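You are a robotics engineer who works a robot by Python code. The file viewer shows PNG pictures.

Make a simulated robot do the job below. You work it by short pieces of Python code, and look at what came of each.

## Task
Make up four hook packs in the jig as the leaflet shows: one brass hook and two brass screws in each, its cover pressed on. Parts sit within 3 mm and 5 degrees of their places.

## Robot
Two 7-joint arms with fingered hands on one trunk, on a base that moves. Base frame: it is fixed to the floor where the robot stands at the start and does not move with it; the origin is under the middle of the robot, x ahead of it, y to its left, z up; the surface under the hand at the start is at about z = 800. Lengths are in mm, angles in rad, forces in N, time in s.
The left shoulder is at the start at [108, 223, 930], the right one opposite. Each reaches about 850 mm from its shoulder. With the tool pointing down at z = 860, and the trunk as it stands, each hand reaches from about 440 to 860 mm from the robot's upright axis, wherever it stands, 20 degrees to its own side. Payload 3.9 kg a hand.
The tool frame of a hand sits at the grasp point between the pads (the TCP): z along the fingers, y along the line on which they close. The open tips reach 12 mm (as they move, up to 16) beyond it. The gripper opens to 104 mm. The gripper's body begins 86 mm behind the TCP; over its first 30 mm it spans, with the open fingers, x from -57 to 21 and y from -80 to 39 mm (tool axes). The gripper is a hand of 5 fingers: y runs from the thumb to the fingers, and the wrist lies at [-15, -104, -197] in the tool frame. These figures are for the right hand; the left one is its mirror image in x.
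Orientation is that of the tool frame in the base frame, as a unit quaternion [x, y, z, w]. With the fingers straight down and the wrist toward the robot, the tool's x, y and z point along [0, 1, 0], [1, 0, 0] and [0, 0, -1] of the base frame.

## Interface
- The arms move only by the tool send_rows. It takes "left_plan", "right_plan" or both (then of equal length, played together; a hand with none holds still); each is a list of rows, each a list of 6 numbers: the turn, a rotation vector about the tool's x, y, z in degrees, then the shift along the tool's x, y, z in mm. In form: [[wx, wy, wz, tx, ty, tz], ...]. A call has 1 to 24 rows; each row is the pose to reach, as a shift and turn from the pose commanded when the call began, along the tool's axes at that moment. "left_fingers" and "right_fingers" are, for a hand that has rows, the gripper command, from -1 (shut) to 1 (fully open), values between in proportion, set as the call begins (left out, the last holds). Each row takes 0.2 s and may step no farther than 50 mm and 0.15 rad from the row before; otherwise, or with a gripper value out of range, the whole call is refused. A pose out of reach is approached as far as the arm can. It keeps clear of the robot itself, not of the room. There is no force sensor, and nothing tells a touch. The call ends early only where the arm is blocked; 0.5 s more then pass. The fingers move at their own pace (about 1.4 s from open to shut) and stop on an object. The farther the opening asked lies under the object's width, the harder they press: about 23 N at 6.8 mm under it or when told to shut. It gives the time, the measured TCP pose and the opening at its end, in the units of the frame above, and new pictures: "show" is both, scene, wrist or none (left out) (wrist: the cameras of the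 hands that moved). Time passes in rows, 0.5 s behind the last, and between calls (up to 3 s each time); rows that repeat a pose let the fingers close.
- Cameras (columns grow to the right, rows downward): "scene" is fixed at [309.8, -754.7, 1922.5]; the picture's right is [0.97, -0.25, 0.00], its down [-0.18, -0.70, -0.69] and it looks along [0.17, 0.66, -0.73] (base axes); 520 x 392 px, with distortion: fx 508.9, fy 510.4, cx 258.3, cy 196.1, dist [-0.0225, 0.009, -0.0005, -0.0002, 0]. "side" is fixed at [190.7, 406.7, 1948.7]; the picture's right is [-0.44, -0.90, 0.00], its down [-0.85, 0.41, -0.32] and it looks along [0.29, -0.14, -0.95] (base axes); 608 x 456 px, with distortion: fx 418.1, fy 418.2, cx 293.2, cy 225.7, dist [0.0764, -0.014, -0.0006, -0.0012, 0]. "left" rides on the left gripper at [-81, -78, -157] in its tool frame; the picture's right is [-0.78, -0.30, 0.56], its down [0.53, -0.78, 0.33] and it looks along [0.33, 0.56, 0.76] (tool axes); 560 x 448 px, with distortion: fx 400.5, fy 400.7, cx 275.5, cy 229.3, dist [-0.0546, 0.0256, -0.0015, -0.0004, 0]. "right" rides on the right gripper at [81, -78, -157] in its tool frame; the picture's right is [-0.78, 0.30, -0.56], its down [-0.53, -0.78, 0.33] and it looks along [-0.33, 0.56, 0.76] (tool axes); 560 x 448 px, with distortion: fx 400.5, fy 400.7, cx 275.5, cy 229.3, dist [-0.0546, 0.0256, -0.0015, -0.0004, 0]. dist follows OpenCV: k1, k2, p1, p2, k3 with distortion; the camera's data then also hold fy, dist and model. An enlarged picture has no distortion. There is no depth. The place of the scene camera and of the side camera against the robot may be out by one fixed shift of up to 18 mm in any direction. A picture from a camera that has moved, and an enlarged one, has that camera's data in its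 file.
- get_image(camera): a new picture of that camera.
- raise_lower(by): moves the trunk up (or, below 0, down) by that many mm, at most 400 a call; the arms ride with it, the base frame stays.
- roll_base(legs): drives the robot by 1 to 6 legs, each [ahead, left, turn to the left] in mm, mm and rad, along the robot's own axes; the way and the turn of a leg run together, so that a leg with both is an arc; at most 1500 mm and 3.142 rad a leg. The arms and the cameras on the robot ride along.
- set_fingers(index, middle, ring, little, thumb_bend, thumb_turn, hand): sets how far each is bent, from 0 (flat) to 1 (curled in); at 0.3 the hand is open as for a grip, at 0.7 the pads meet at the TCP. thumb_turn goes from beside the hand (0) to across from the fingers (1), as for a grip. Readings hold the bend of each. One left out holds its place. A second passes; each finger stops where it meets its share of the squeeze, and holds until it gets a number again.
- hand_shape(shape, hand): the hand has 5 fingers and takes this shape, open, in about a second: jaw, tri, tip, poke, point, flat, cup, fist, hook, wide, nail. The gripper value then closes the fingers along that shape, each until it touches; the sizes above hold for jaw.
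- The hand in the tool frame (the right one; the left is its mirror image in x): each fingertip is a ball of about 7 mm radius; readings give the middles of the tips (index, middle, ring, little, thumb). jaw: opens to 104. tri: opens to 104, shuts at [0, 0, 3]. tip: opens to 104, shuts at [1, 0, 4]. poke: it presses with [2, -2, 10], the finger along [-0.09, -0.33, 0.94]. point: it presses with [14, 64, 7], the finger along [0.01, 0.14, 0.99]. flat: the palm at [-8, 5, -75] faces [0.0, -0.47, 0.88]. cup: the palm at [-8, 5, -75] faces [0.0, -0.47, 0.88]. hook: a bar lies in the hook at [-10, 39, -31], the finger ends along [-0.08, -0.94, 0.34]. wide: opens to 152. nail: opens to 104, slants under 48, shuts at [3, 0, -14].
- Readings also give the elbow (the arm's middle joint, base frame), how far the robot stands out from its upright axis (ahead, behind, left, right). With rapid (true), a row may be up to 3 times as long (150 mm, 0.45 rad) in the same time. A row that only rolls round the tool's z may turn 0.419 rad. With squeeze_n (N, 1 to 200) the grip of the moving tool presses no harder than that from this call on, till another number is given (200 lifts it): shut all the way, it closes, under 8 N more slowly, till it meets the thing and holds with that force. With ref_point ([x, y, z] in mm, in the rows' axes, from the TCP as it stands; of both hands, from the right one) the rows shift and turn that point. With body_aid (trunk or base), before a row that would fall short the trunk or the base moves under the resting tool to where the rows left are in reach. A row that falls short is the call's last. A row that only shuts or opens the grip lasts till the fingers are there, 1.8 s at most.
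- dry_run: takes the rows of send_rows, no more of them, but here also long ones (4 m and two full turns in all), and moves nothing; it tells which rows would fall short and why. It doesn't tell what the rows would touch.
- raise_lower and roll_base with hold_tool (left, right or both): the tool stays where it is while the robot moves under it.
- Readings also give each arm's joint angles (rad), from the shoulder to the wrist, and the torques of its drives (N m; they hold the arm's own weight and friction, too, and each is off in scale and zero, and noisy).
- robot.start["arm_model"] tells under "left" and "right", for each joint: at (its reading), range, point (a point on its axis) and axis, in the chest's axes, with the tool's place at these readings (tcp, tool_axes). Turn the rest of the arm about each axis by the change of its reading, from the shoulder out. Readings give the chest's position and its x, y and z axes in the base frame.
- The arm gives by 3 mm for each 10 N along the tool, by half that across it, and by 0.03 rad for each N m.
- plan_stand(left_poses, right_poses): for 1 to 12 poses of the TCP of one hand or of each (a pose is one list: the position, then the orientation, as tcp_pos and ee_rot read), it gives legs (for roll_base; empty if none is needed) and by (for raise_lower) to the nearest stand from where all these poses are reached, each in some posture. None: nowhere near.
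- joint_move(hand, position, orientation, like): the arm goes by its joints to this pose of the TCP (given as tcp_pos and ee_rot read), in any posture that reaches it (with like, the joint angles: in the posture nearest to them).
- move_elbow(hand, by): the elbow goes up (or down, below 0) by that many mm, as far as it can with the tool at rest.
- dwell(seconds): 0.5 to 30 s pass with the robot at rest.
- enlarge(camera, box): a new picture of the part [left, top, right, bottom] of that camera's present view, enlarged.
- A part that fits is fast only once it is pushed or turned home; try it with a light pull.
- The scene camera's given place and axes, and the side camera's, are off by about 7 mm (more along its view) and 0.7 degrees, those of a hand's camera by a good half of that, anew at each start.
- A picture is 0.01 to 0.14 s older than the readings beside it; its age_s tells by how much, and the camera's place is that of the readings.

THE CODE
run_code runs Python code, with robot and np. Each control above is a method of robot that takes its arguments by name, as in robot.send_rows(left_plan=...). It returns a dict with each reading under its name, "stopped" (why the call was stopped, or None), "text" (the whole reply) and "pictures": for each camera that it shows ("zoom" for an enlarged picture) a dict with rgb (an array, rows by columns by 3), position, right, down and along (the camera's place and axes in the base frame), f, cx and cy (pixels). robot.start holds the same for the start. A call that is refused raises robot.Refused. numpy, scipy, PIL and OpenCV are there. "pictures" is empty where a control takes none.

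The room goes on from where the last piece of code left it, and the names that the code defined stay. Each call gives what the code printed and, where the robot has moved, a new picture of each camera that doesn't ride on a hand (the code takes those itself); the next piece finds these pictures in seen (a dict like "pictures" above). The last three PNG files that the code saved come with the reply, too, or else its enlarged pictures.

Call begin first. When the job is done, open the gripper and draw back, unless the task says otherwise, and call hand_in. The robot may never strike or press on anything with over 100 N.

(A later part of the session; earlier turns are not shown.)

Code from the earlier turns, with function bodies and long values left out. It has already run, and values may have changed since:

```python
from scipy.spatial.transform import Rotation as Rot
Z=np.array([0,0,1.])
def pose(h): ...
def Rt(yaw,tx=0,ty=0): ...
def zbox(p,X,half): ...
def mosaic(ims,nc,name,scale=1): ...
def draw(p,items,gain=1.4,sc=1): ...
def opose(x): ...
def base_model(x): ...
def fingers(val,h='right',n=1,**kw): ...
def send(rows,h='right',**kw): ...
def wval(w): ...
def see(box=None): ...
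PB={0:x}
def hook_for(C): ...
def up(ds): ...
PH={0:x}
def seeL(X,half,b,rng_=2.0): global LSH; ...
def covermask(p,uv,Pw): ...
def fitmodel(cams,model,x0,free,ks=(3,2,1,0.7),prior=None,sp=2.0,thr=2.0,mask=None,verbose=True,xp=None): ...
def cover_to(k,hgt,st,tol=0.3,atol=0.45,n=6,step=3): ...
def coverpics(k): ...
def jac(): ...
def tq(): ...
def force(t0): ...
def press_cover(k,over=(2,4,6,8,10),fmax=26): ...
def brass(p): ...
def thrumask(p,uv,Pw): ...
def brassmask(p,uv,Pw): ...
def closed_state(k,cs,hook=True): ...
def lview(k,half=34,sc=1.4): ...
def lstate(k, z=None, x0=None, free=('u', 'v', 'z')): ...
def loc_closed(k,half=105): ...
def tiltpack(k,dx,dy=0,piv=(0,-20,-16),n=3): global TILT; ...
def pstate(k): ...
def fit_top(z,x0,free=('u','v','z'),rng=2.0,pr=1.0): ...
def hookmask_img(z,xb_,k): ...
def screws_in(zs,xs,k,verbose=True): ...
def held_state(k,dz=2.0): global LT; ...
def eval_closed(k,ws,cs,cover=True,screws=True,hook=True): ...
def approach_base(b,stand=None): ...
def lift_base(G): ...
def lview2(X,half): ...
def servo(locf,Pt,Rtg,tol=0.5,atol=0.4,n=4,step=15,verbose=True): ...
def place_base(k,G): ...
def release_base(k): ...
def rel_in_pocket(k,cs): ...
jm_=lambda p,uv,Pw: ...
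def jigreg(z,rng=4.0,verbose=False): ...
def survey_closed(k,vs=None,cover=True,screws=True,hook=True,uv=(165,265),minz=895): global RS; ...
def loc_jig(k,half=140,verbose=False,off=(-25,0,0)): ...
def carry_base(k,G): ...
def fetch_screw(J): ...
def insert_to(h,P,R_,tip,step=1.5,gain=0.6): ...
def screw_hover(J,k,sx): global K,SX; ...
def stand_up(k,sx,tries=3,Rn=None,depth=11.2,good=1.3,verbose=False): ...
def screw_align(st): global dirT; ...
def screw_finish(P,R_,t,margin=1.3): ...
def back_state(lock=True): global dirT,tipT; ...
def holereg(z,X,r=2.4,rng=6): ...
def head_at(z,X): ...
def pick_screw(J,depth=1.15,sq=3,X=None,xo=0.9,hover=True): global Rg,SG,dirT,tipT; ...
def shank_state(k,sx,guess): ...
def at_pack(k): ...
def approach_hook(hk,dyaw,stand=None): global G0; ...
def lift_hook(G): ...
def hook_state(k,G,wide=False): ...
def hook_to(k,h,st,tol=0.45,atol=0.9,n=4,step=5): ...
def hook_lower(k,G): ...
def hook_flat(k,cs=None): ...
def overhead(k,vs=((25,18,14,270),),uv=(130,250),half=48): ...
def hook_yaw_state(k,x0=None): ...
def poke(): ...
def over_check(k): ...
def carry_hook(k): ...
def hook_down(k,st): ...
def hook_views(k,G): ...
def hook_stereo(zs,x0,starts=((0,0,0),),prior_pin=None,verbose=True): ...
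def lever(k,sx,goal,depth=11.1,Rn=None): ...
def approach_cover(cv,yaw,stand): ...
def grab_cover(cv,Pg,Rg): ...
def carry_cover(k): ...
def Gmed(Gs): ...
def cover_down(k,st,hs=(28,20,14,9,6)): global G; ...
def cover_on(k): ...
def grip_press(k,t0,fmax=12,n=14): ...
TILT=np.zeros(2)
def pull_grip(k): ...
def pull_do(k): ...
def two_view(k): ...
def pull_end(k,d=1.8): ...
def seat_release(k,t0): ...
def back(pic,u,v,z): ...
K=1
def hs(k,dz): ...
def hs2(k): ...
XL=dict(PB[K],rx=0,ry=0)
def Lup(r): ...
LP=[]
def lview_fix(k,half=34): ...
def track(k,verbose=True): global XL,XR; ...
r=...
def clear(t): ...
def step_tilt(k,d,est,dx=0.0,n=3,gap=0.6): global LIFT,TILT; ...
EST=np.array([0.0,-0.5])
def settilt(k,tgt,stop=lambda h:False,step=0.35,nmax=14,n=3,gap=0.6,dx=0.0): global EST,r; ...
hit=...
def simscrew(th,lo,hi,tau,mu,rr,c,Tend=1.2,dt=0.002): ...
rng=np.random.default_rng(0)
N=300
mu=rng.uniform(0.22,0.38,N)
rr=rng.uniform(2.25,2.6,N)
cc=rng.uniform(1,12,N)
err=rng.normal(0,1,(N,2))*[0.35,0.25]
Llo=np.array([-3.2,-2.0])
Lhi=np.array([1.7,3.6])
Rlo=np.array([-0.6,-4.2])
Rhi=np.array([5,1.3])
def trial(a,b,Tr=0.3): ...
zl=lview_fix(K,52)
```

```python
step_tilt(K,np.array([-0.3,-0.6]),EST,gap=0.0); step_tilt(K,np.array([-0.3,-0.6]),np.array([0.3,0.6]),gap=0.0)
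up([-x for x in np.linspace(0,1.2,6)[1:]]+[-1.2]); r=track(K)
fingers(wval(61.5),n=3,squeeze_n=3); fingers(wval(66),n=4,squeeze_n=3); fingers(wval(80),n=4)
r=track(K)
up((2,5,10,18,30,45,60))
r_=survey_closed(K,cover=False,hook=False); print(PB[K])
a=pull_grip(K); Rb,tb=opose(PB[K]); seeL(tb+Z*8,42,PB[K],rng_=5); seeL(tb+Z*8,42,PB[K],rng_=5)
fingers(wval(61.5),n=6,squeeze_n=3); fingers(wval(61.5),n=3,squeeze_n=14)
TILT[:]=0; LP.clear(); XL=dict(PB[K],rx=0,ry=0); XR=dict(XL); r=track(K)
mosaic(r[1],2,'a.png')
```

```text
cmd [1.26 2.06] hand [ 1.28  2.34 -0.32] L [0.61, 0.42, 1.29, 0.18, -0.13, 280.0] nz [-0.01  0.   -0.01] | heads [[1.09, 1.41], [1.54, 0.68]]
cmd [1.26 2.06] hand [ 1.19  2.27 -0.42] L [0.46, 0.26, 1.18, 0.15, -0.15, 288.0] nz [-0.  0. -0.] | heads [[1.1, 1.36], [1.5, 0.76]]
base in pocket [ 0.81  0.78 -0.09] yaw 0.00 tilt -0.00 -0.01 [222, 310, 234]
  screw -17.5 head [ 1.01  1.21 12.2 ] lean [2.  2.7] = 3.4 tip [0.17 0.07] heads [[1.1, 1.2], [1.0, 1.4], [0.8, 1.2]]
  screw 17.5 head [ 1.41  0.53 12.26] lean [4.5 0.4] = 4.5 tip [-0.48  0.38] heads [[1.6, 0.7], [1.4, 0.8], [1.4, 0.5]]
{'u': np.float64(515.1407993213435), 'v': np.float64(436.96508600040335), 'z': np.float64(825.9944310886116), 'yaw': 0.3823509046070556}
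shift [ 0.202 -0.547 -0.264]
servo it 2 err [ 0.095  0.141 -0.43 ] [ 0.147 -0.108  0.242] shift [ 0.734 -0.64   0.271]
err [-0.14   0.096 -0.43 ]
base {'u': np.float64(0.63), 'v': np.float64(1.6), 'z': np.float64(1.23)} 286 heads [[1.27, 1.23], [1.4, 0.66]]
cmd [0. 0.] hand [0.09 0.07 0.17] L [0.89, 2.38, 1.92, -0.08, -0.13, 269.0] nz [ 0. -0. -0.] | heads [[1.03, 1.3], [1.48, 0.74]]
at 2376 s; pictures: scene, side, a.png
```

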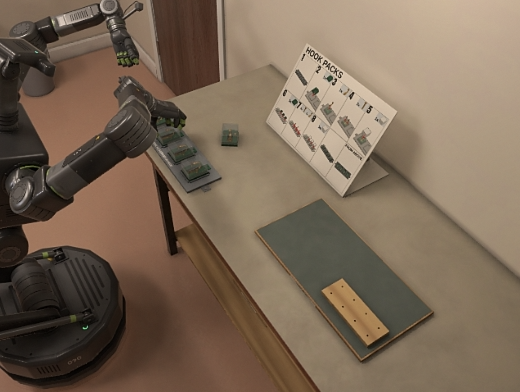

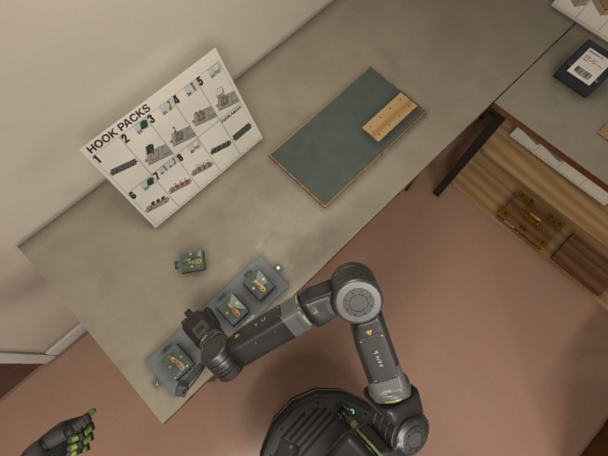

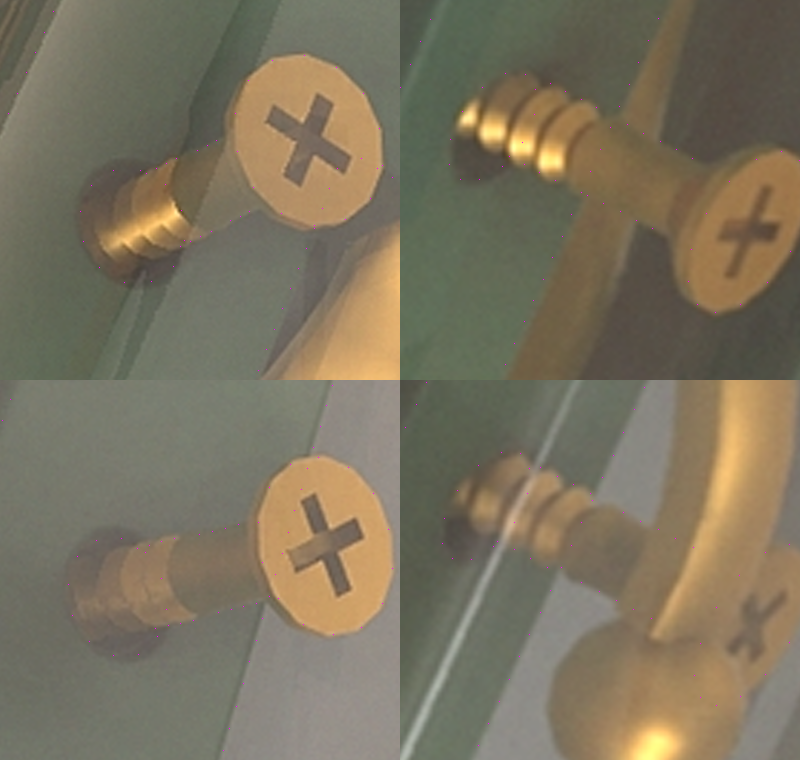

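```python
def packm(k,C):
    Rb,tb=opose(PB[k]); segs,boxes,_,_=base_model(dict(PB[k],toponly=True)); segs=list(segs); s2,_,R_,t=hook_for(C)(PH[k]); n0=len(segs)
    for a,b in s2:
        a,b=Rb.T@(R_@a+t-tb),Rb.T@(R_@b+t-tb)
        if min(a[2],b[2])>4: segs.append((a,b))
    return lambda x:(segs,boxes)+opose(x)
def tiltfit(k,z,x0):
    x=dict(x0); m=packm(k,z['position'])
    def mk(p,uv,Pw):
        Ro,to=opose(x0); hi=((Pw-to)@Ro[:,2])>2
        return np.where(hi,covermask(p,uv,Pw),thrumask(p,uv,Pw))
    return fitmodel([z],m,x,['u','v','z','rx','ry','yaw'],ks=(0.7,0.5,0.4),mask=mk,thr=1.2,sp=0.7,verbose=False,prior=dict(u=3,v=3,z=3,rx=5,ry=5,yaw=5)),m
def track(k):
    global XL,XR,ZZ,MEAS
    Rb,tb=opose(PB[k]); zl=lview_fix(k); p=see(); zr=see(zbox(p,tb+Z*5,50)); P,R_=p['tool']
    c=[fit_top(zl,dict(XL,ry=XL.get('ry',0)+d,z=XL['z']+dz),('u','v','z','rx','ry')) for d,dz in((0,0),(1,0.5),(-1,0.5))]
    XL=max(c,key=lambda x:x['_n']); xl,ml=tiltfit(k,zl,XL)
    XR=fit_top(zr,dict(XR,rx=XL['rx'],ry=XL['ry']),('u','v','z'),rng=3); xr,mr=tiltfit(k,zr,XR)
    res,ims=screws_in([zr,zl],[XR,XL],k,verbose=False)
    tr=np.degrees(Rb.T@Rot.from_matrix(R_@Rt(PB[k]['yaw'],0,0).T).as_rotvec()); ZZ=[draw(zl,[ml(xl)],gain=1.7,sc=1.3),draw(zr,[mr(xr)],gain=1.7,sc=1.3)]
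    f=lambda x,ks:[round(float(x[a]-PB[k].get(a,0)),2) for a in ks]
    MEAS=dict(top=np.array([XL['rx'],XL['ry']]),l=np.array([xl['rx'],xl['ry']]),r=np.array([xr['rx'],xr['ry']]),hand=tr[:2])
    print('cmd',TILT.round(2),'hand',tr[:2].round(2),'top',f(XL,('rx','ry')),'Lh',f(xl,('rx','ry','u','v','z','_n')),'Rh',f(xr,('rx','ry','_n')),'inhand',(R_.T@(opose(xr)[1]-P)).round(2),'| heads',[q[0][:2].round(2).tolist() for q in res])
    return res,ims
r=track(K); r=track(K)
R_=pose('right')[1]
send([[0,0,0,*map(float,R_.T@(Rb@np.array([-0.6*f,0,2.4*f])))] for f in list(np.linspace(0,1,9)[1:])+[1,1]]); LIFT=2.2
r=track(K); r=track(K)
mosaic(ZZ,2,'a.png')
```

```text
cmd [0. 0.] hand [0.07 0.11] top [-0.08, -0.1] Lh [-0.22, 0.24, 2.14, 5.78, 4.17, 408.0] Rh [-0.18, 0.83, 343.0] inhand [ 0.37 -0.66 22.33] | heads [[1.01, 1.29], [1.47, 0.74]]
cmd [0. 0.] hand [0.07 0.11] top [-0.07, -0.09] Lh [-0.21, 0.26, 2.19, 5.93, 4.27, 422.0] Rh [-0.18, 0.79, 340.0] inhand [ 0.35 -0.64 22.38] | heads [[1.0, 1.29], [1.47, 0.75]]
cmd [0. 0.] hand [0.07 0.15] top [-0.12, -1.76] Lh [-0.33, -1.64, 1.28, 4.07, 4.79, 388.0] Rh [-0.17, -1.63, 336.0] inhand [-0.28 -0.26 23.36] | heads [[-1.1, 1.37], [1.49, 0.71]]
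cmd [0. 0.] hand [0.07 0.15] top [-0.13, -1.71] Lh [-0.38, -1.51, 1.71, 5.23, 5.55, 400.0] Rh [-0.21, -1.63, 296.0] inhand [-0.19 -0.34 23.21] | heads [[-1.11, 1.35], [1.48, 0.71]]
at 2378 s; pictures: scene, side, a.png
```

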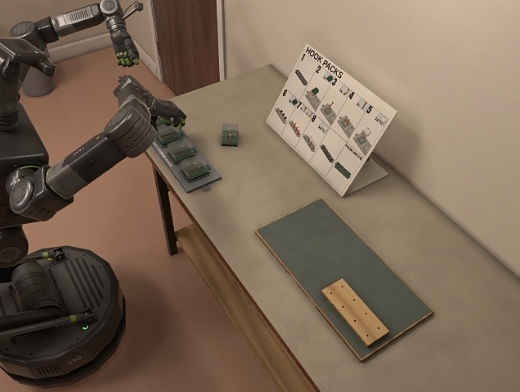

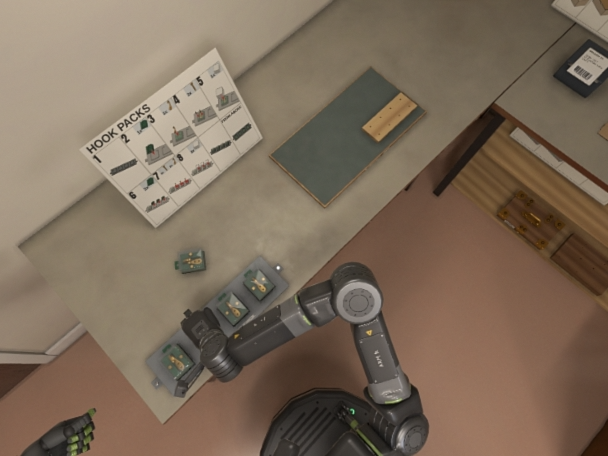

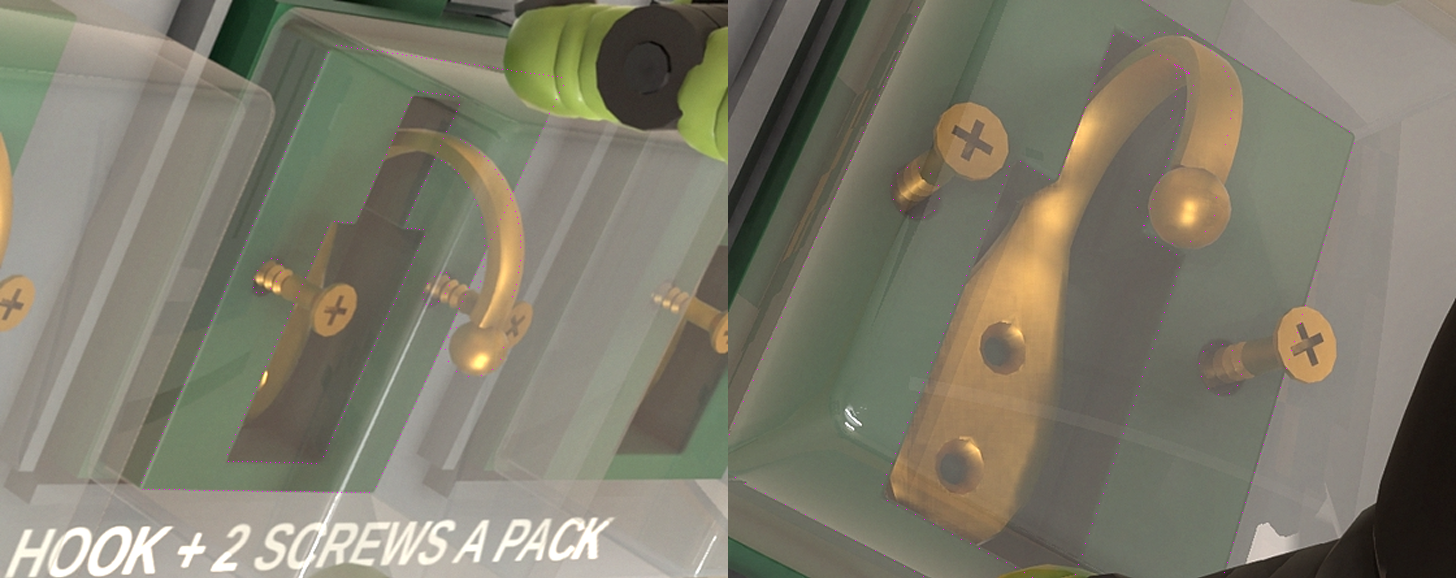

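```python
def meas(): return np.mean([MEAS['top']-[-0.08,-0.1],MEAS['l']-[-0.21,0.25],MEAS['r']-[-0.18,0.8]],0)
def settilt(k,tgt,stop=lambda h:False,step=0.35,nmax=14,n=3,gap=1.0,dx=0.0,tol=0.12):
    global EST,r
    tgt=np.array(tgt,float)
    for i in range(nmax):
        e=tgt-EST; m=np.hypot(*e)
        if m<tol: return False
        d=e*min(1,step/m); step_tilt(k,d,EST,n=n,gap=gap,dx=dx); r=track(k)
        EST=EST+d
        if XL['_n']>235: EST=EST+0.65*(meas()-EST)
        print('      est',EST.round(2),'lift %.1f'%LIFT)
        if stop([q[0][:2] for q in r[0]]): return True
    return False
EST=meas(); LIFT=1.6; print(EST)
bad=lambda h:h[0][1]<0.8 or h[0][0]>0 or h[1][1]<0
hit=settilt(K,(0.2,0.2),step=0.5,stop=bad,gap=1.6,tol=0.25)
if not hit: hit=settilt(K,(1.05,0.75),step=0.3,stop=bad,gap=1.4,tol=0.17)
print(hit); mosaic(ZZ,2,'a.png')
```

```text
[-0.087 -1.931]
cmd [0.07 0.5 ] hand [0.33 0.5 ] top [0.29, -0.42] Lh [0.22, -0.12, 2.11, 5.8, 7.47, 416.0] Rh [0.45, -0.1, 341.0] inhand [-0.22  0.07 23.23] | heads [[-1.05, 1.21], [1.46, 0.73]]
      est [ 0.3  -0.85] lift 2.1
cmd [0.02 0.99] hand [0.08 1.07] top [0.04, 0.13] Lh [-0.05, 0.51, 2.77, 6.66, 7.56, 453.0] Rh [0.28, 0.7, 269.0] inhand [-0.32  0.09 23.25] | heads [[-1.04, 1.2], [1.45, 0.78]]
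      est [ 0.25 -0.04] lift 1.9
cmd [0.23 1.2 ] hand [0.24 1.33] top [0.67, 0.5] Lh [0.31, 0.84, 2.8, 6.07, 7.06, 434.0] Rh [0.51, 0.43, 283.0] inhand [-0.13  0.37 23.44] | heads [[-1.22, 1.48], [1.44, 0.69]]
      est [0.59 0.24] lift 1.7
cmd [0.43 1.43] hand [0.16 1.35] top [0.5, 1.55] Lh [0.4, 1.95, 2.32, 6.68, 7.54, 430.0] Rh [0.32, 1.95, 308.0] inhand [ 0.2 -0.  22.8] | heads [[-1.2, 1.35], [1.43, 0.9]]
      est [0.64 1.14] lift 2.1
cmd [0.65 1.22] hand [0.16 1.35] top [0.5, 1.5] Lh [0.28, 1.72, 1.29, 4.77, 6.15, 393.0] Rh [-0.05, 2.16, 350.0] inhand [ 0.61 -0.29 22.43] | heads [[0.89, 1.44], [1.45, 0.88]]
      est [0.56 1.29] lift 2.3
True
at 2385 s; pictures: scene, side, a.png
```

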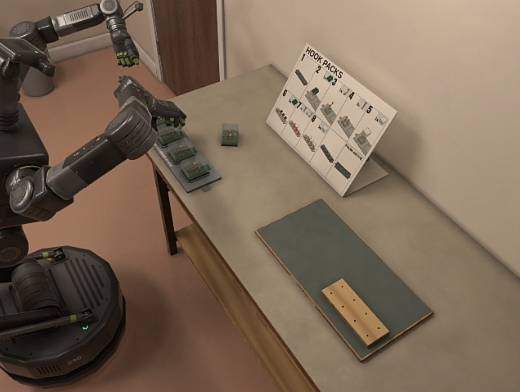

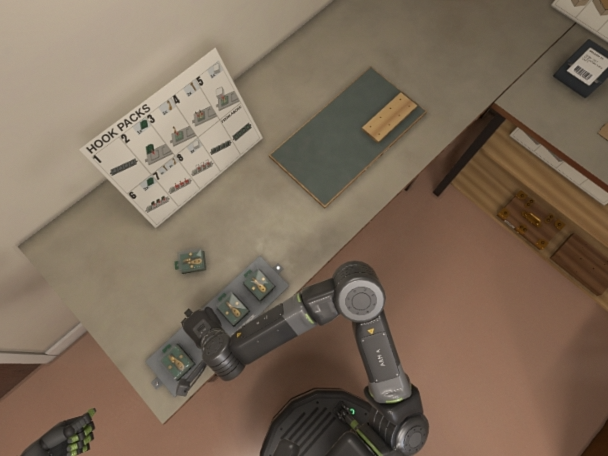

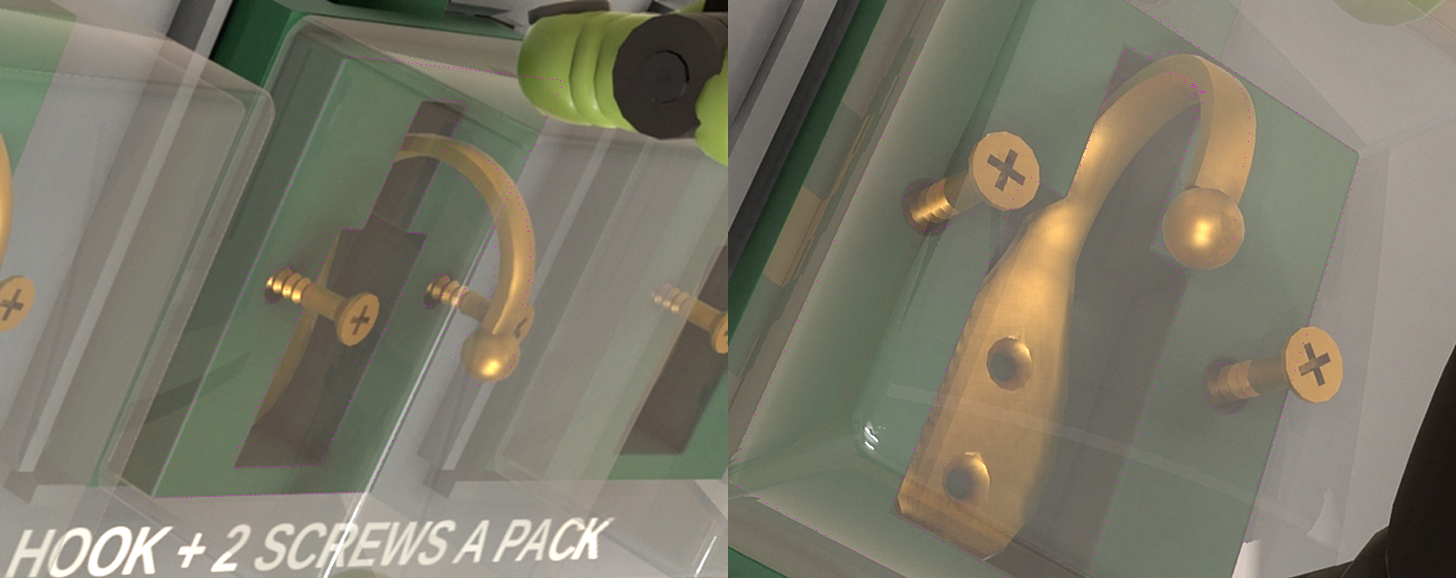

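```python
hit=settilt(K,(0.3,-1.6),step=0.55,stop=lambda h:h[0][0]<-0.5 or h[1][1]<0,gap=1.0,tol=0.2); print(hit)
if hit and r[0][1][0][1]>0:
    hit=settilt(K,(0.4,-0.1),step=0.4,stop=bad,gap=1.2,tol=0.3)
    if not hit: hit=settilt(K,(1.15,0.2),step=0.27,stop=bad,gap=1.2,tol=0.2)
print(hit); mosaic(ZZ,2,'a.png')
```

```text
cmd [0.6  0.67] hand [0.64 1.08] top [0.64, 0.8] Lh [0.38, 1.2, 2.46, 7.72, 7.74, 462.0] Rh [0.6, 1.25, 339.0] inhand [ 0.36  0.17 23.07] | heads [[0.99, 1.35], [1.46, 0.7]]
      est [0.63 0.76] lift 2.0
cmd [0.52 0.13] hand [0.56 0.17] top [0.66, 0.08] Lh [0.42, 0.48, 2.57, 7.94, 7.08, 452.0] Rh [0.45, 0.55, 298.0] inhand [ 0.43  0.09 22.86] | heads [[0.94, 1.34], [1.43, 0.77]]
      est [0.63 0.11] lift 1.6
cmd [ 0.42 -0.41] hand [ 0.29 -0.2 ] top [0.28, 0.1] Lh [0.05, 0.49, 2.6, 7.87, 6.89, 462.0] Rh [0.32, 0.93, 331.0] inhand [ 0.71 -0.05 22.6 ] | heads [[1.0, 1.31], [1.46, 0.73]]
      est [ 0.43 -0.03] lift 1.5
cmd [ 0.38 -0.96] hand [ 0.35 -0.97] top [0.35, -0.78] Lh [0.14, -0.39, 2.56, 7.46, 7.16, 453.0] Rh [0.52, -0.07, 254.0] inhand [ 0.14  0.33 23.44] | heads [[0.87, 1.3], [1.43, 0.65]]
      est [ 0.45 -0.68] lift 1.5
cmd [ 0.29 -1.5 ] hand [-0.02 -1.5 ] top [-0.08, -0.9] Lh [-0.22, -0.49, 2.88, 8.06, 7.78, 449.0] Rh [0.01, -0.3, 233.0] inhand [ 0.28  0.32 23.36] | heads [[-1.16, 1.22], [1.43, 0.77]]
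      est [ 0.17 -1.  ] lift 1.8
True
cmd [ 0.39 -1.12] hand [ 0.11 -1.03] top [0.3, 0.0] Lh [-0.09, 0.36, 2.74, 7.8, 7.24, 450.0] Rh [0.01, 0.5, 319.0] inhand [ 0.79  0.05 22.97] | heads [[-1.24, 1.46], [1.45, 0.75]]
      est [ 0.24 -0.23] lift 1.6
cmd [ 0.63 -1.  ] hand [ 0.32 -0.69] top [0.52, -0.5] Lh [0.09, -0.11, 2.67, 8.3, 7.34, 445.0] Rh [0.31, 0.32, 281.0] inhand [ 0.28  0.12 23.01] | heads [[-1.28, 1.48], [1.45, 0.69]]
      est [ 0.47 -0.31] lift 1.5
cmd [ 0.85 -0.84] hand [ 0.3  -0.71] top [0.29, -0.66] Lh [0.22, -0.24, 2.73, 8.33, 7.33, 450.0] Rh [0.51, -0.04, 258.0] inhand [ 0.07  0.26 23.38] | heads [[-1.13, 1.17], [1.42, 0.73]]
      est [ 0.56 -0.46] lift 1.7
cmd [ 1.03 -0.64] hand [ 1.05 -0.55] top [1.71, -0.09] Lh [0.95, 0.22, 2.38, 6.95, 6.88, 429.0] Rh [1.32, 0.17, 252.0] inhand [ 0.25  0.39 23.71] | heads [[-1.26, 1.72], [1.44, -1.57]]
      est [ 1.22 -0.23] lift 1.7
True
at 2395 s; pictures: scene, side, a.png
```

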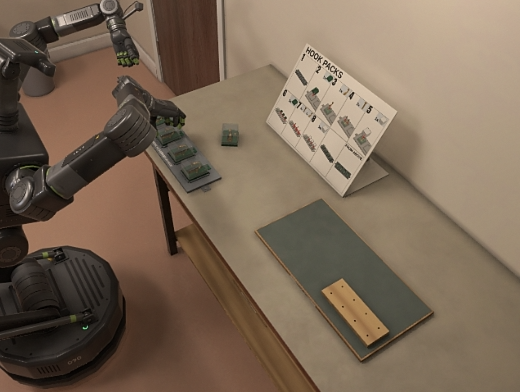

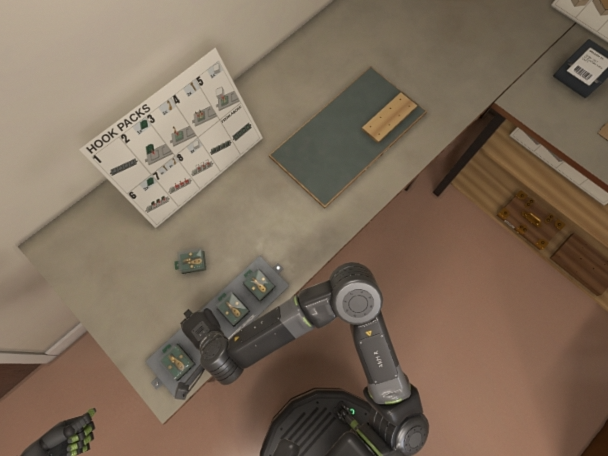

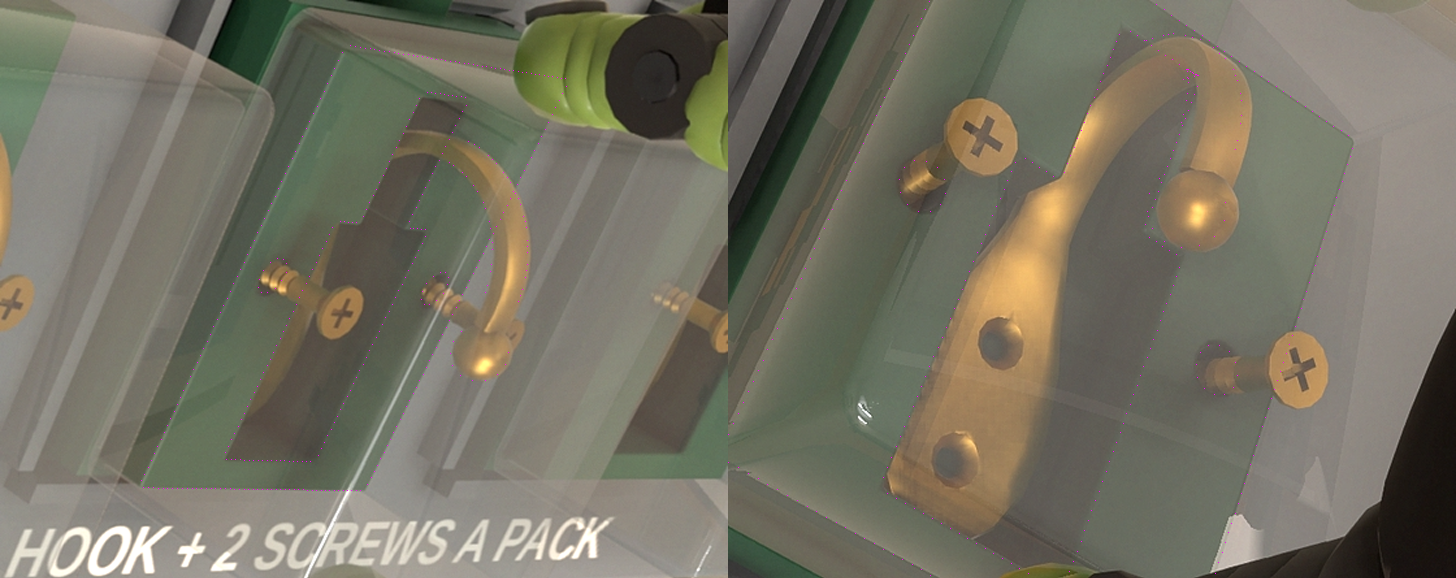

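```python
N=250; rng=np.random.default_rng(1)
mu=rng.uniform(0.18,0.36,N); rr=rng.uniform(2.25,2.6,N); cc=rng.uniform(1,12,N); err=rng.normal(0,1,(N,2))*[0.45,0.3]; gain=1+rng.normal(0,0.07,(N,2)); sm=rng.uniform(0.05,0.11,N)
Llo=np.array([-3.4,-2.2]);Lhi=np.array([1.7,3.5]);Rlo=np.array([-0.5,-4.5]);Rhi=np.array([4.8,1.0])
def trial2(rows):
    rows=np.array([(0,0)]+list(rows),float); ts=0.2*np.arange(len(rows)); tt=np.arange(0,ts[-1]+0.9,0.002)
    c=np.stack([np.interp(tt,ts,rows[:,a]) for a in(0,1)],1); y1=np.zeros((N,2));y2=y1.copy();Y=[]
    for ci in c: y1+=(ci-y1)*0.002/sm[:,None]; y2+=(y1-y2)*0.002/sm[:,None]; Y.append(y2*gain+err*min(1,len(Y)/100))
    tau=lambda t:Y[min(int(round(t/0.002)),len(Y)-1)]
    L=simscrew(np.tile([-3.4,3.5],(N,1)),Llo,Lhi,tau,mu,rr,cc,Tend=tt[-1]); R=simscrew(np.tile([4.8,1.0],(N,1)),Rlo,Rhi,tau,mu,rr,cc,Tend=tt[-1])
    return np.mean((L[:,1]<0.8)&(R[:,1]>-1.8)),np.mean(R[:,1]<=-1.8)
res=[]
for bx in (2.5,3.5,4.5,6):
    for by in (1.8,2.2,2.6,3.0,3.5):
        for nm,rows in (('hold',[(bx,-by)]*3+[(bx,-0.5),(1,-0.3)]),('pulse',[(bx,-by),(bx,-0.5),(1,-0.3)]),('pulse2',[(bx,-by),(bx,-by),(bx,0),(1,-0.3)])):
            s,b_=trial2(rows); res.append((round(s,2),round(b_,2),nm,bx,by))
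for q in sorted(res,reverse=True)[:18]: print(q)
```

```text
(np.float64(0.23), np.float64(0.53), 'pulse', 4.5, 3.5)
(np.float64(0.22), np.float64(0.64), 'pulse2', 3.5, 2.6)
(np.float64(0.21), np.float64(0.4), 'pulse2', 3.5, 2.2)
(np.float64(0.21), np.float64(0.32), 'pulse', 6, 3.5)
(np.float64(0.19), np.float64(0.69), 'pulse2', 4.5, 3.0)
(np.float64(0.19), np.float64(0.64), 'pulse', 3.5, 3.5)
(np.float64(0.19), np.float64(0.45), 'pulse', 3.5, 3.0)
(np.float64(0.19), np.float64(0.3), 'pulse', 4.5, 3.0)
(np.float64(0.18), np.float64(0.58), 'pulse2', 2.5, 2.2)
(np.float64(0.18), np.float64(0.49), 'pulse2', 4.5, 2.6)
(np.float64(0.18), np.float64(0.44), 'hold', 2.5, 1.8)
(np.float64(0.17), np.float64(0.72), 'hold', 2.5, 2.2)
(np.float64(0.17), np.float64(0.71), 'pulse2', 6, 3.5)
(np.float64(0.16), np.float64(0.54), 'hold', 3.5, 2.2)
(np.float64(0.16), np.float64(0.47), 'pulse2', 6, 3.0)
(np.float64(0.14), np.float64(0.79), 'hold', 3.5, 2.6)
(np.float64(0.12), np.float64(0.84), 'pulse2', 2.5, 2.6)
(np.float64(0.12), np.float64(0.62), 'hold', 4.5, 2.6)
at 2395 s; pictures: none, as the robot has not moved
```

```python
hit=settilt(K,(-1.1,-3.9),step=0.55,stop=lambda h:h[1][0]<0.3,gap=0.4,tol=0.2,nmax=16); print(hit)
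mosaic(ZZ,2,'a.png')
```

```text
cmd [ 0.73 -1.1 ] hand [ 0.67 -1.07] top [0.44, -0.33] Lh [0.16, -0.2, 1.34, 4.91, 5.12, 405.0] Rh [0.28, 0.3, 296.0] inhand [ 0.21 -0.01 23.  ] | heads [[-1.14, 1.42], [1.41, -1.4]]
      est [ 0.62 -0.5 ] lift 1.4
cmd [ 0.48 -1.59] hand [ 0.34 -1.53] top [-0.11, -0.02] Lh [-0.33, 0.38, 2.54, 7.94, 6.7, 469.0] Rh [-0.05, 0.21, 333.0] inhand [ 0.14  0.1  23.45] | heads [[-1.16, 1.32], [1.4, -1.46]]
      est [ 0.12 -0.43] lift 1.1
cmd [ 0.3  -2.11] hand [ 0.05 -1.99] top [-0.33, 0.06] Lh [-0.55, 0.42, 2.64, 7.98, 6.87, 459.0] Rh [-0.08, 0.49, 276.0] inhand [ 0.13  0.1  23.67] | heads [[-1.23, 1.33], [1.4, -1.45]]
      est [-0.13 -0.33] lift 0.9
cmd [ 0.16 -2.64] hand [ 0.26 -2.41] top [0.07, -0.48] Lh [-0.18, -0.11, 2.34, 8.09, 6.83, 448.0] Rh [0.18, -0.02, 272.0] inhand [-0.28  0.22 23.57] | heads [[-1.29, 1.33], [1.38, -1.37]]
      est [ 0.02 -0.64] lift 1.0
cmd [-0.02 -3.16] hand [ 0.19 -2.73] top [-0.06, -0.32] Lh [-0.29, 0.04, 2.51, 8.31, 6.93, 452.0] Rh [0.26, -0.13, 288.0] inhand [-0.01  0.27 23.76] | heads [[-1.15, 1.33], [1.41, -1.49]]
      est [ 0.03 -0.7 ] lift 1.0
cmd [-0.2  -3.68] hand [-0.28 -3.31] top [-0.7, -2.48] Lh [-0.95, -2.18, 2.34, 7.87, 6.09, 427.0] Rh [-0.8, -2.01, 331.0] inhand [-0.01 -0.12 23.03] | heads [[-1.2, 1.27], [1.27, -1.55]]
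      est [-0.48 -2.08] lift 1.1
cmd [-0.38 -4.2 ] hand [-0.71 -3.78] top [-0.99, -2.96] Lh [-1.22, -2.65, 2.02, 8.1, 6.65, 396.0] Rh [-1.13, -2.6, 322.0] inhand [-0.09 -0.01 23.24] | heads [[-1.22, 1.28], [1.33, -1.49]]
      est [-0.66 -2.6 ] lift 1.5
cmd [-0.56 -4.72] hand [-0.59 -4.61] top [-1.03, -3.84] Lh [-1.17, -3.49, 2.61, 8.24, 7.31, 391.0] Rh [-0.94, -3.42, 317.0] inhand [ 0.36 -0.27 22.89] | heads [[-1.18, 1.18], [-0.96, -1.29]]
      est [-0.84 -3.12] lift 2.0
True
at 2405 s; pictures: scene, side, a.png
```

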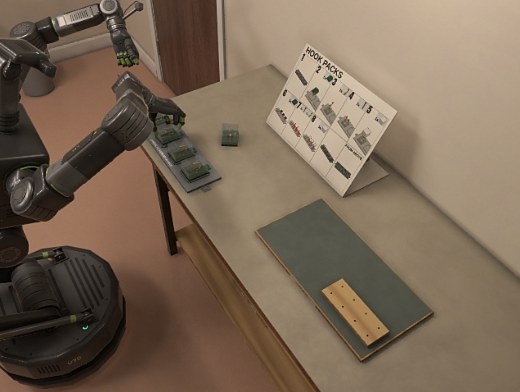

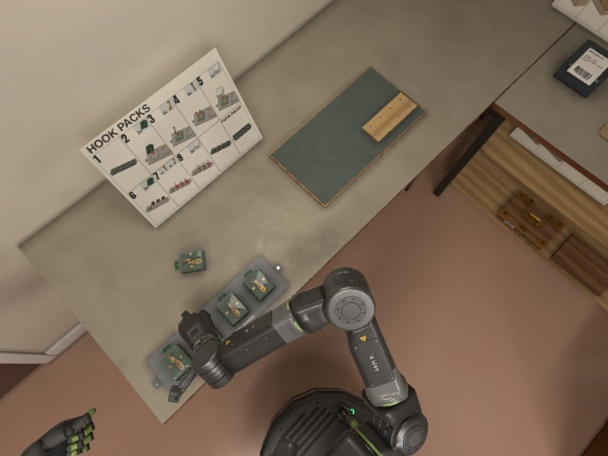

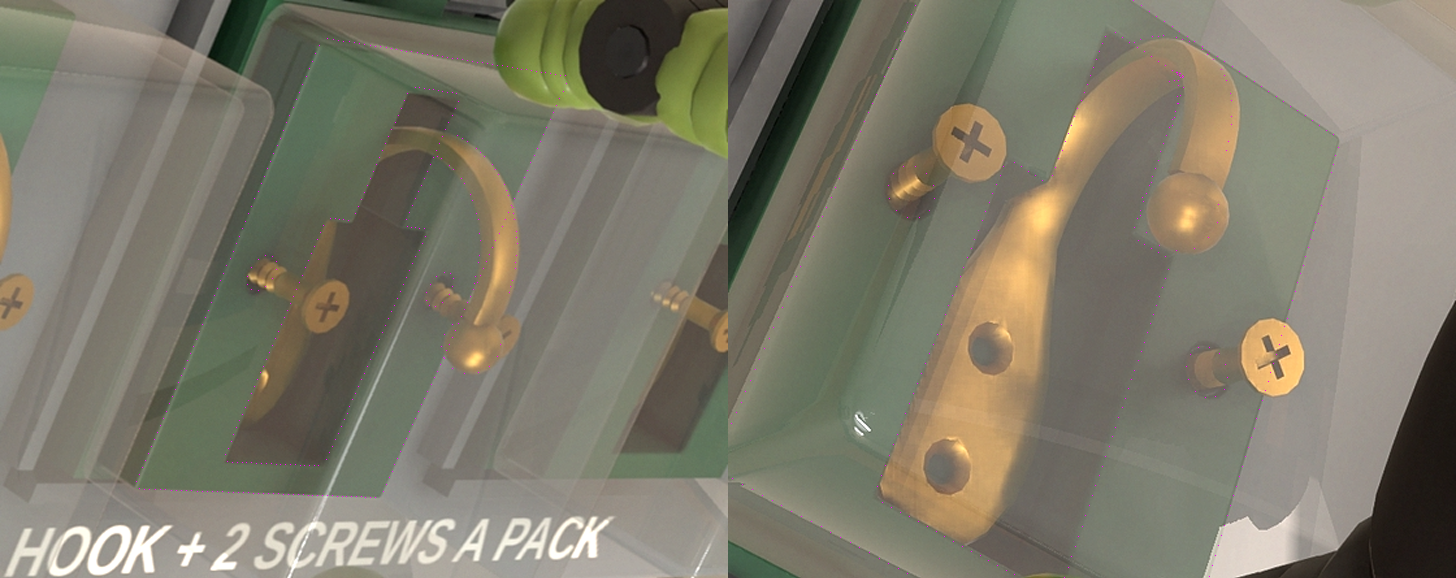

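```python
hit=settilt(K,(-1.6,-1.4),step=0.5,stop=lambda h:h[1][1]>0,gap=0.4,tol=0.3,nmax=8); print(hit)
if not hit: hit=settilt(K,(-2.8,-1.2),step=0.35,stop=lambda h:h[1][1]>0,gap=0.4,tol=0.15,nmax=9); print(hit)
mosaic(ZZ,2,'a.png')
```

```text
cmd [-0.76 -4.27] hand [-0.95 -3.79] top [-1.3, -4.17] Lh [-1.44, -3.81, 2.63, 8.66, 7.22, 422.0] Rh [-1.19, -3.63, 247.0] inhand [-0.06 -0.15 23.21] | heads [[-1.11, 1.16], [-0.94, -1.31]]
      est [-1.04 -2.66] lift 2.3
cmd [-0.96 -3.81] hand [-0.86 -3.88] top [-1.12, -3.98] Lh [-1.3, -3.67, 2.52, 7.97, 7.76, 399.0] Rh [-1.35, -3.85, 284.0] inhand [ 0.47 -0.21 22.74] | heads [[-1.11, 1.18], [-0.83, -1.29]]
      est [-1.24 -2.21] lift 2.2
cmd [-1.17 -3.35] hand [-1.15 -3.33] top [-1.43, -4.03] Lh [-1.58, -3.72, 2.58, 8.08, 7.45, 393.0] Rh [-1.44, -4.16, 340.0] inhand [-0.1  -0.01 23.37] | heads [[-1.12, 1.14], [-0.92, -1.31]]
      est [-1.44 -1.75] lift 2.1
cmd [-1.32 -3.  ] hand [-1.33 -2.68] top [-1.59, -3.44] Lh [-1.96, -3.17, 2.58, 8.06, 7.55, 405.0] Rh [-1.71, -3.3, 331.0] inhand [ 0.   -0.08 23.25] | heads [[-1.19, 1.33], [-0.88, -1.37]]
      est [-1.6  -2.84] lift 2.1
cmd [-1.32 -2.5 ] hand [-1.33 -2.68] top [-1.63, -3.38] Lh [-1.99, -3.12, 2.58, 8.01, 7.69, 410.0] Rh [-1.4, -3.09, 267.0] inhand [-0.42  0.21 23.92] | heads [[-1.24, 1.31], [-0.86, -1.33]]
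      est [-1.54 -3.1 ] lift 2.4
cmd [-1.34 -2.  ] hand [-1.38 -1.71] top [-1.66, -2.99] Lh [-2.03, -2.76, 2.63, 7.36, 8.3, 413.0] Rh [-1.77, -3.3, 303.0] inhand [-0.2  -0.07 23.31] | heads [[-1.17, 1.32], [-0.79, -1.33]]
      est [-1.63 -3.08] lift 2.5
cmd [-1.33 -1.5 ] hand [-1.4  -1.72] top [-1.48, -2.01] Lh [-1.89, -1.84, 2.45, 6.83, 7.73, 448.0] Rh [-1.42, -1.69, 269.0] inhand [-0.14  0.14 23.62] | heads [[-1.3, 1.37], [-0.83, -1.33]]
      est [-1.5  -2.31] lift 2.5
cmd [-1.39 -1.01] hand [-1.46 -0.65] top [-1.76, -1.57] Lh [-2.04, -1.33, 2.63, 7.14, 7.34, 454.0] Rh [-1.71, -1.47, 265.0] inhand [-0.23  0.03 23.58] | heads [[-1.18, 1.28], [-0.79, -1.35]]
      est [-1.64 -1.79] lift 2.2
False
cmd [-1.7  -0.85] hand [-1.43 -0.63] top [-2.01, -1.99] Lh [-2.25, -1.76, 2.65, 6.53, 7.67, 436.0] Rh [-1.74, -1.88, 237.0] inhand [-0.59  0.17 24.08] | heads [[-1.1, 1.2], [-0.77, -1.38]]
      est [-1.88 -2.  ] lift 2.5
cmd [-1.96 -0.62] hand [-2.   -0.46] top [-2.33, -1.7] Lh [-2.61, -1.47, 2.76, 6.9, 7.55, 450.0] Rh [-2.36, -1.79, 256.0] inhand [-0.3   0.06 23.61] | heads [[-1.17, 1.25], [-0.77, -1.36]]
      est [-2.23 -1.9 ] lift 2.7
cmd [-2.18 -0.35] hand [-2.59 -0.22] top [-2.53, -1.26] Lh [-2.85, -1.01, 2.38, 7.08, 8.43, 436.0] Rh [-2.8, -1.26, 353.0] inhand [-0.03  0.08 23.33] | heads [[-1.29, 1.37], [-0.61, 0.72]]
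      est [-2.53 -1.54] lift 2.9
True
at 2417 s; pictures: scene, side, a.png
```

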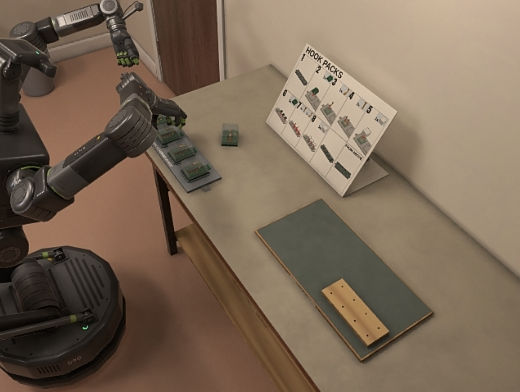

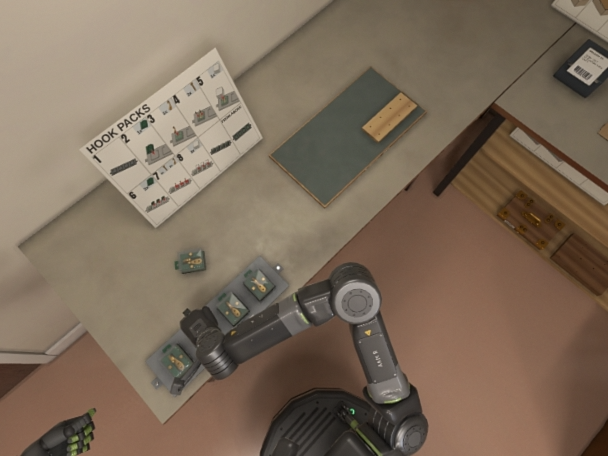

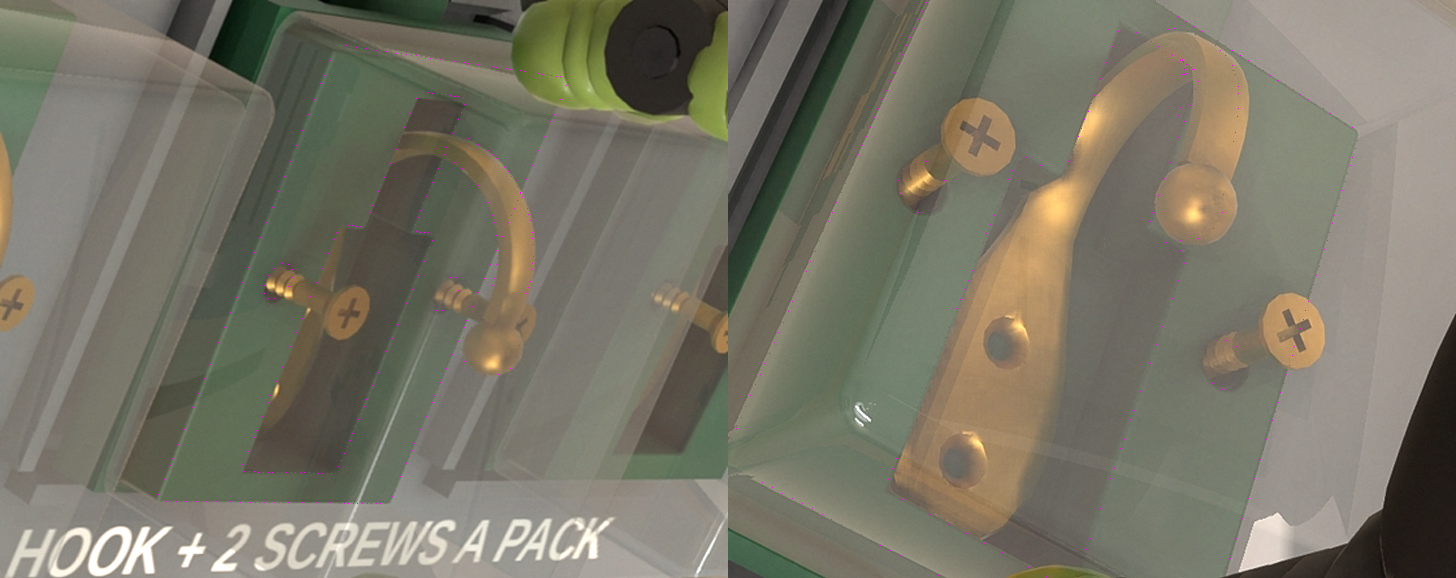

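```python
up([-0.2,-0.4,-0.6,-0.8,-0.8]); LIFT-=0.8
hit=settilt(K,(-0.15,-0.35),step=0.35,stop=lambda h:h[1][0]>0.6 or h[1][1]<-0.5,gap=-0.5,tol=0.25,nmax=12,n=5); print(hit)
mosaic(ZZ,2,'a.png')
```

```text
cmd [-1.87 -0.19] hand [-1.73 -0.2 ] top [-1.9, -1.16] Lh [-2.26, -0.97, 2.56, 6.92, 7.43, 440.0] Rh [-1.91, -1.28, 282.0] inhand [-0.13  0.16 23.5 ] | heads [[-1.21, 1.32], [-0.76, 0.7]]
      est [-1.99 -1.43] lift 1.8
cmd [-1.57 -0.01] hand [-1.64  0.22] top [-1.78, -0.93] Lh [-2.1, -0.7, 2.65, 7.37, 6.85, 422.0] Rh [-1.97, -1.0, 308.0] inhand [-0.01 -0.01 23.26] | heads [[-1.19, 1.31], [-0.73, 0.74]]
      est [-1.76 -1.22] lift 1.4
cmd [-1.26  0.15] hand [-1.63  0.21] top [-1.72, -0.93] Lh [-2.04, -0.67, 2.64, 7.43, 6.83, 445.0] Rh [-1.83, -0.94, 339.0] inhand [-0.15  0.15 23.52] | heads [[-1.21, 1.34], [-0.72, 0.72]]
      est [-1.62 -1.12] lift 1.1
cmd [-0.95  0.32] hand [-1.05  0.23] top [-1.15, -0.9] Lh [-1.49, -0.67, 2.48, 7.2, 6.22, 458.0] Rh [-1.26, -1.0, 342.0] inhand [-0.07  0.08 23.38] | heads [[-1.19, 1.33], [-0.66, 0.72]]
      est [-1.2 -1.1] lift 0.9
cmd [-0.67  0.52] hand [-0.91  0.65] top [-1.04, -0.8] Lh [-1.36, -0.5, 2.5, 7.21, 6.22, 452.0] Rh [-1.21, -0.97, 314.0] inhand [-0.24  0.1  23.55] | heads [[-1.16, 1.33], [-0.6, 0.76]]
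      est [-1.   -1.01] lift 0.5
cmd [-0.39  0.73] hand [-0.64  0.9 ] top [-0.74, -0.47] Lh [-1.11, -0.15, 2.12, 7.03, 5.72, 437.0] Rh [-0.92, -0.57, 324.0] inhand [-0.13  0.07 23.43] | heads [[-1.15, 1.36], [-0.56, 0.75]]
      est [-0.75 -0.74] lift 0.3
cmd [-0.1   0.92] hand [0.   1.05] top [-0.37, -0.44] Lh [-0.64, -0.07, 2.28, 6.83, 5.97, 444.0] Rh [-0.39, -0.23, 330.0] inhand [-0.23 -0.01 23.46] | heads [[-1.12, 1.32], [-0.59, 0.7]]
      est [-0.36 -0.56] lift 0.0
cmd [0.11 1.13] hand [-0.01  1.06] top [-0.43, -0.47] Lh [-0.63, -0.12, 2.24, 6.71, 5.82, 428.0] Rh [-0.31, -0.01, 250.0] inhand [-0.4   0.05 23.67] | heads [[-1.15, 1.31], [-0.59, 0.73]]
      est [-0.25 -0.46] lift 0.0
False
at 2431 s; pictures: scene, side, a.png
```

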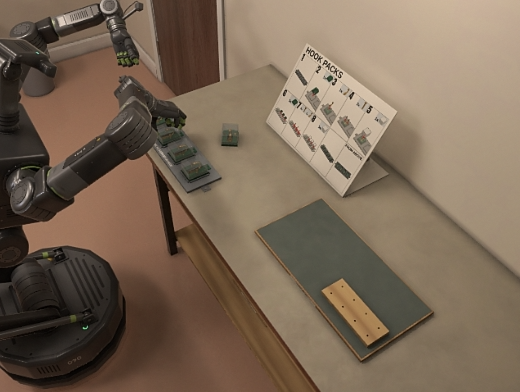

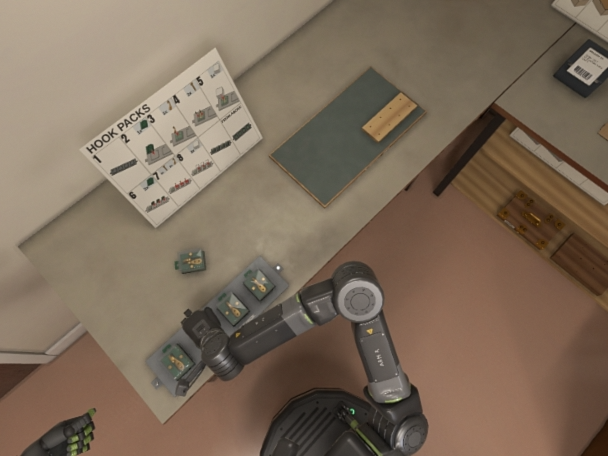

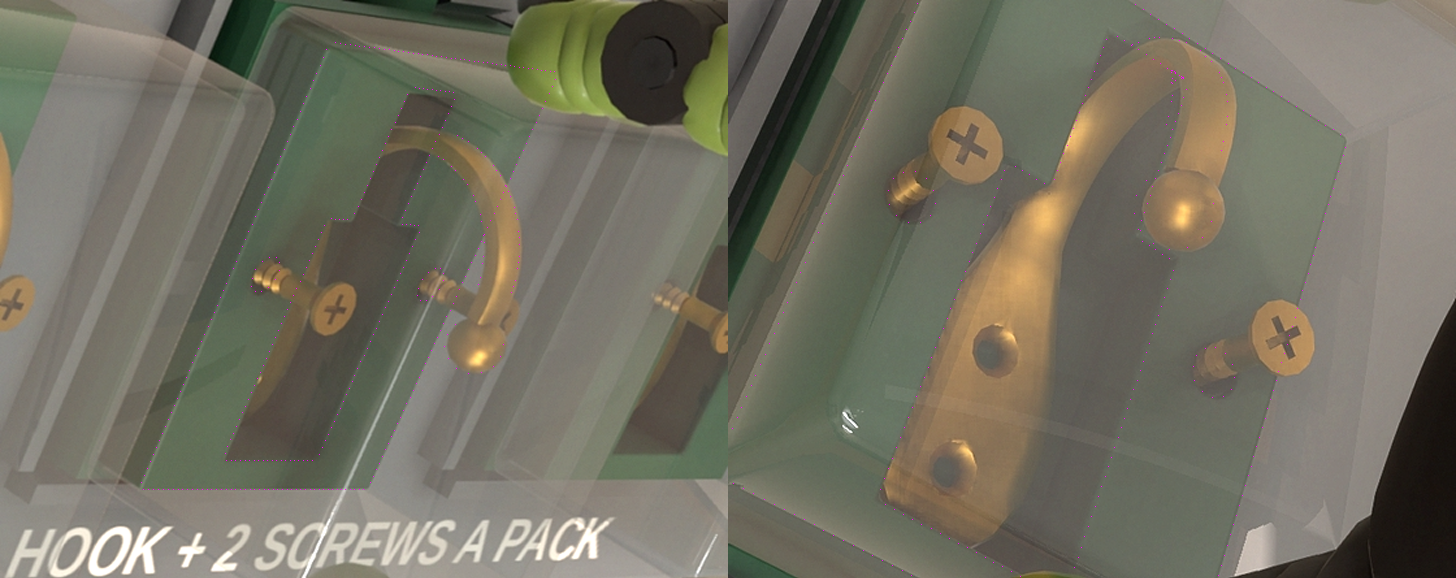

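```python
for i in range(4):
    up([-0.12,-0.25,-0.37,-0.5,-0.5]); r=track(K)
    if r[0][1][0][0]>0.6: break
mosaic(ZZ,2,'a.png')
```

```text
cmd [0.11 1.13] hand [-0.09  1.11] top [-0.57, 0.03] Lh [-0.76, 0.39, 2.48, 7.15, 4.91, 437.0] Rh [-0.59, 0.52, 328.0] inhand [-0.04 -0.2  23.25] | heads [[-1.1, 1.25], [-0.45, 0.74]]
cmd [0.11 1.13] hand [-0.09  1.11] top [-0.55, -0.08] Lh [-0.75, 0.29, 2.47, 7.18, 4.92, 431.0] Rh [-0.57, 0.62, 295.0] inhand [-0.07 -0.3  23.12] | heads [[-1.07, 1.24], [-0.38, 0.74]]
cmd [0.11 1.13] hand [-0.08  1.11] top [-0.57, -0.09] Lh [-0.77, 0.27, 2.45, 7.17, 4.9, 436.0] Rh [-0.59, 0.52, 322.0] inhand [-0.03 -0.31 23.12] | heads [[-1.08, 1.24], [-0.39, 0.74]]
cmd [0.11 1.13] hand [0.04 1.01] top [-0.07, 0.15] Lh [-0.23, 0.5, 2.54, 7.0, 4.41, 465.0] Rh [-0.01, 0.46, 336.0] inhand [ 0.2  -0.27 22.84] | heads [[-1.07, 1.15], [-0.42, 0.76]]
at 2436 s; pictures: scene, side, a.png
```

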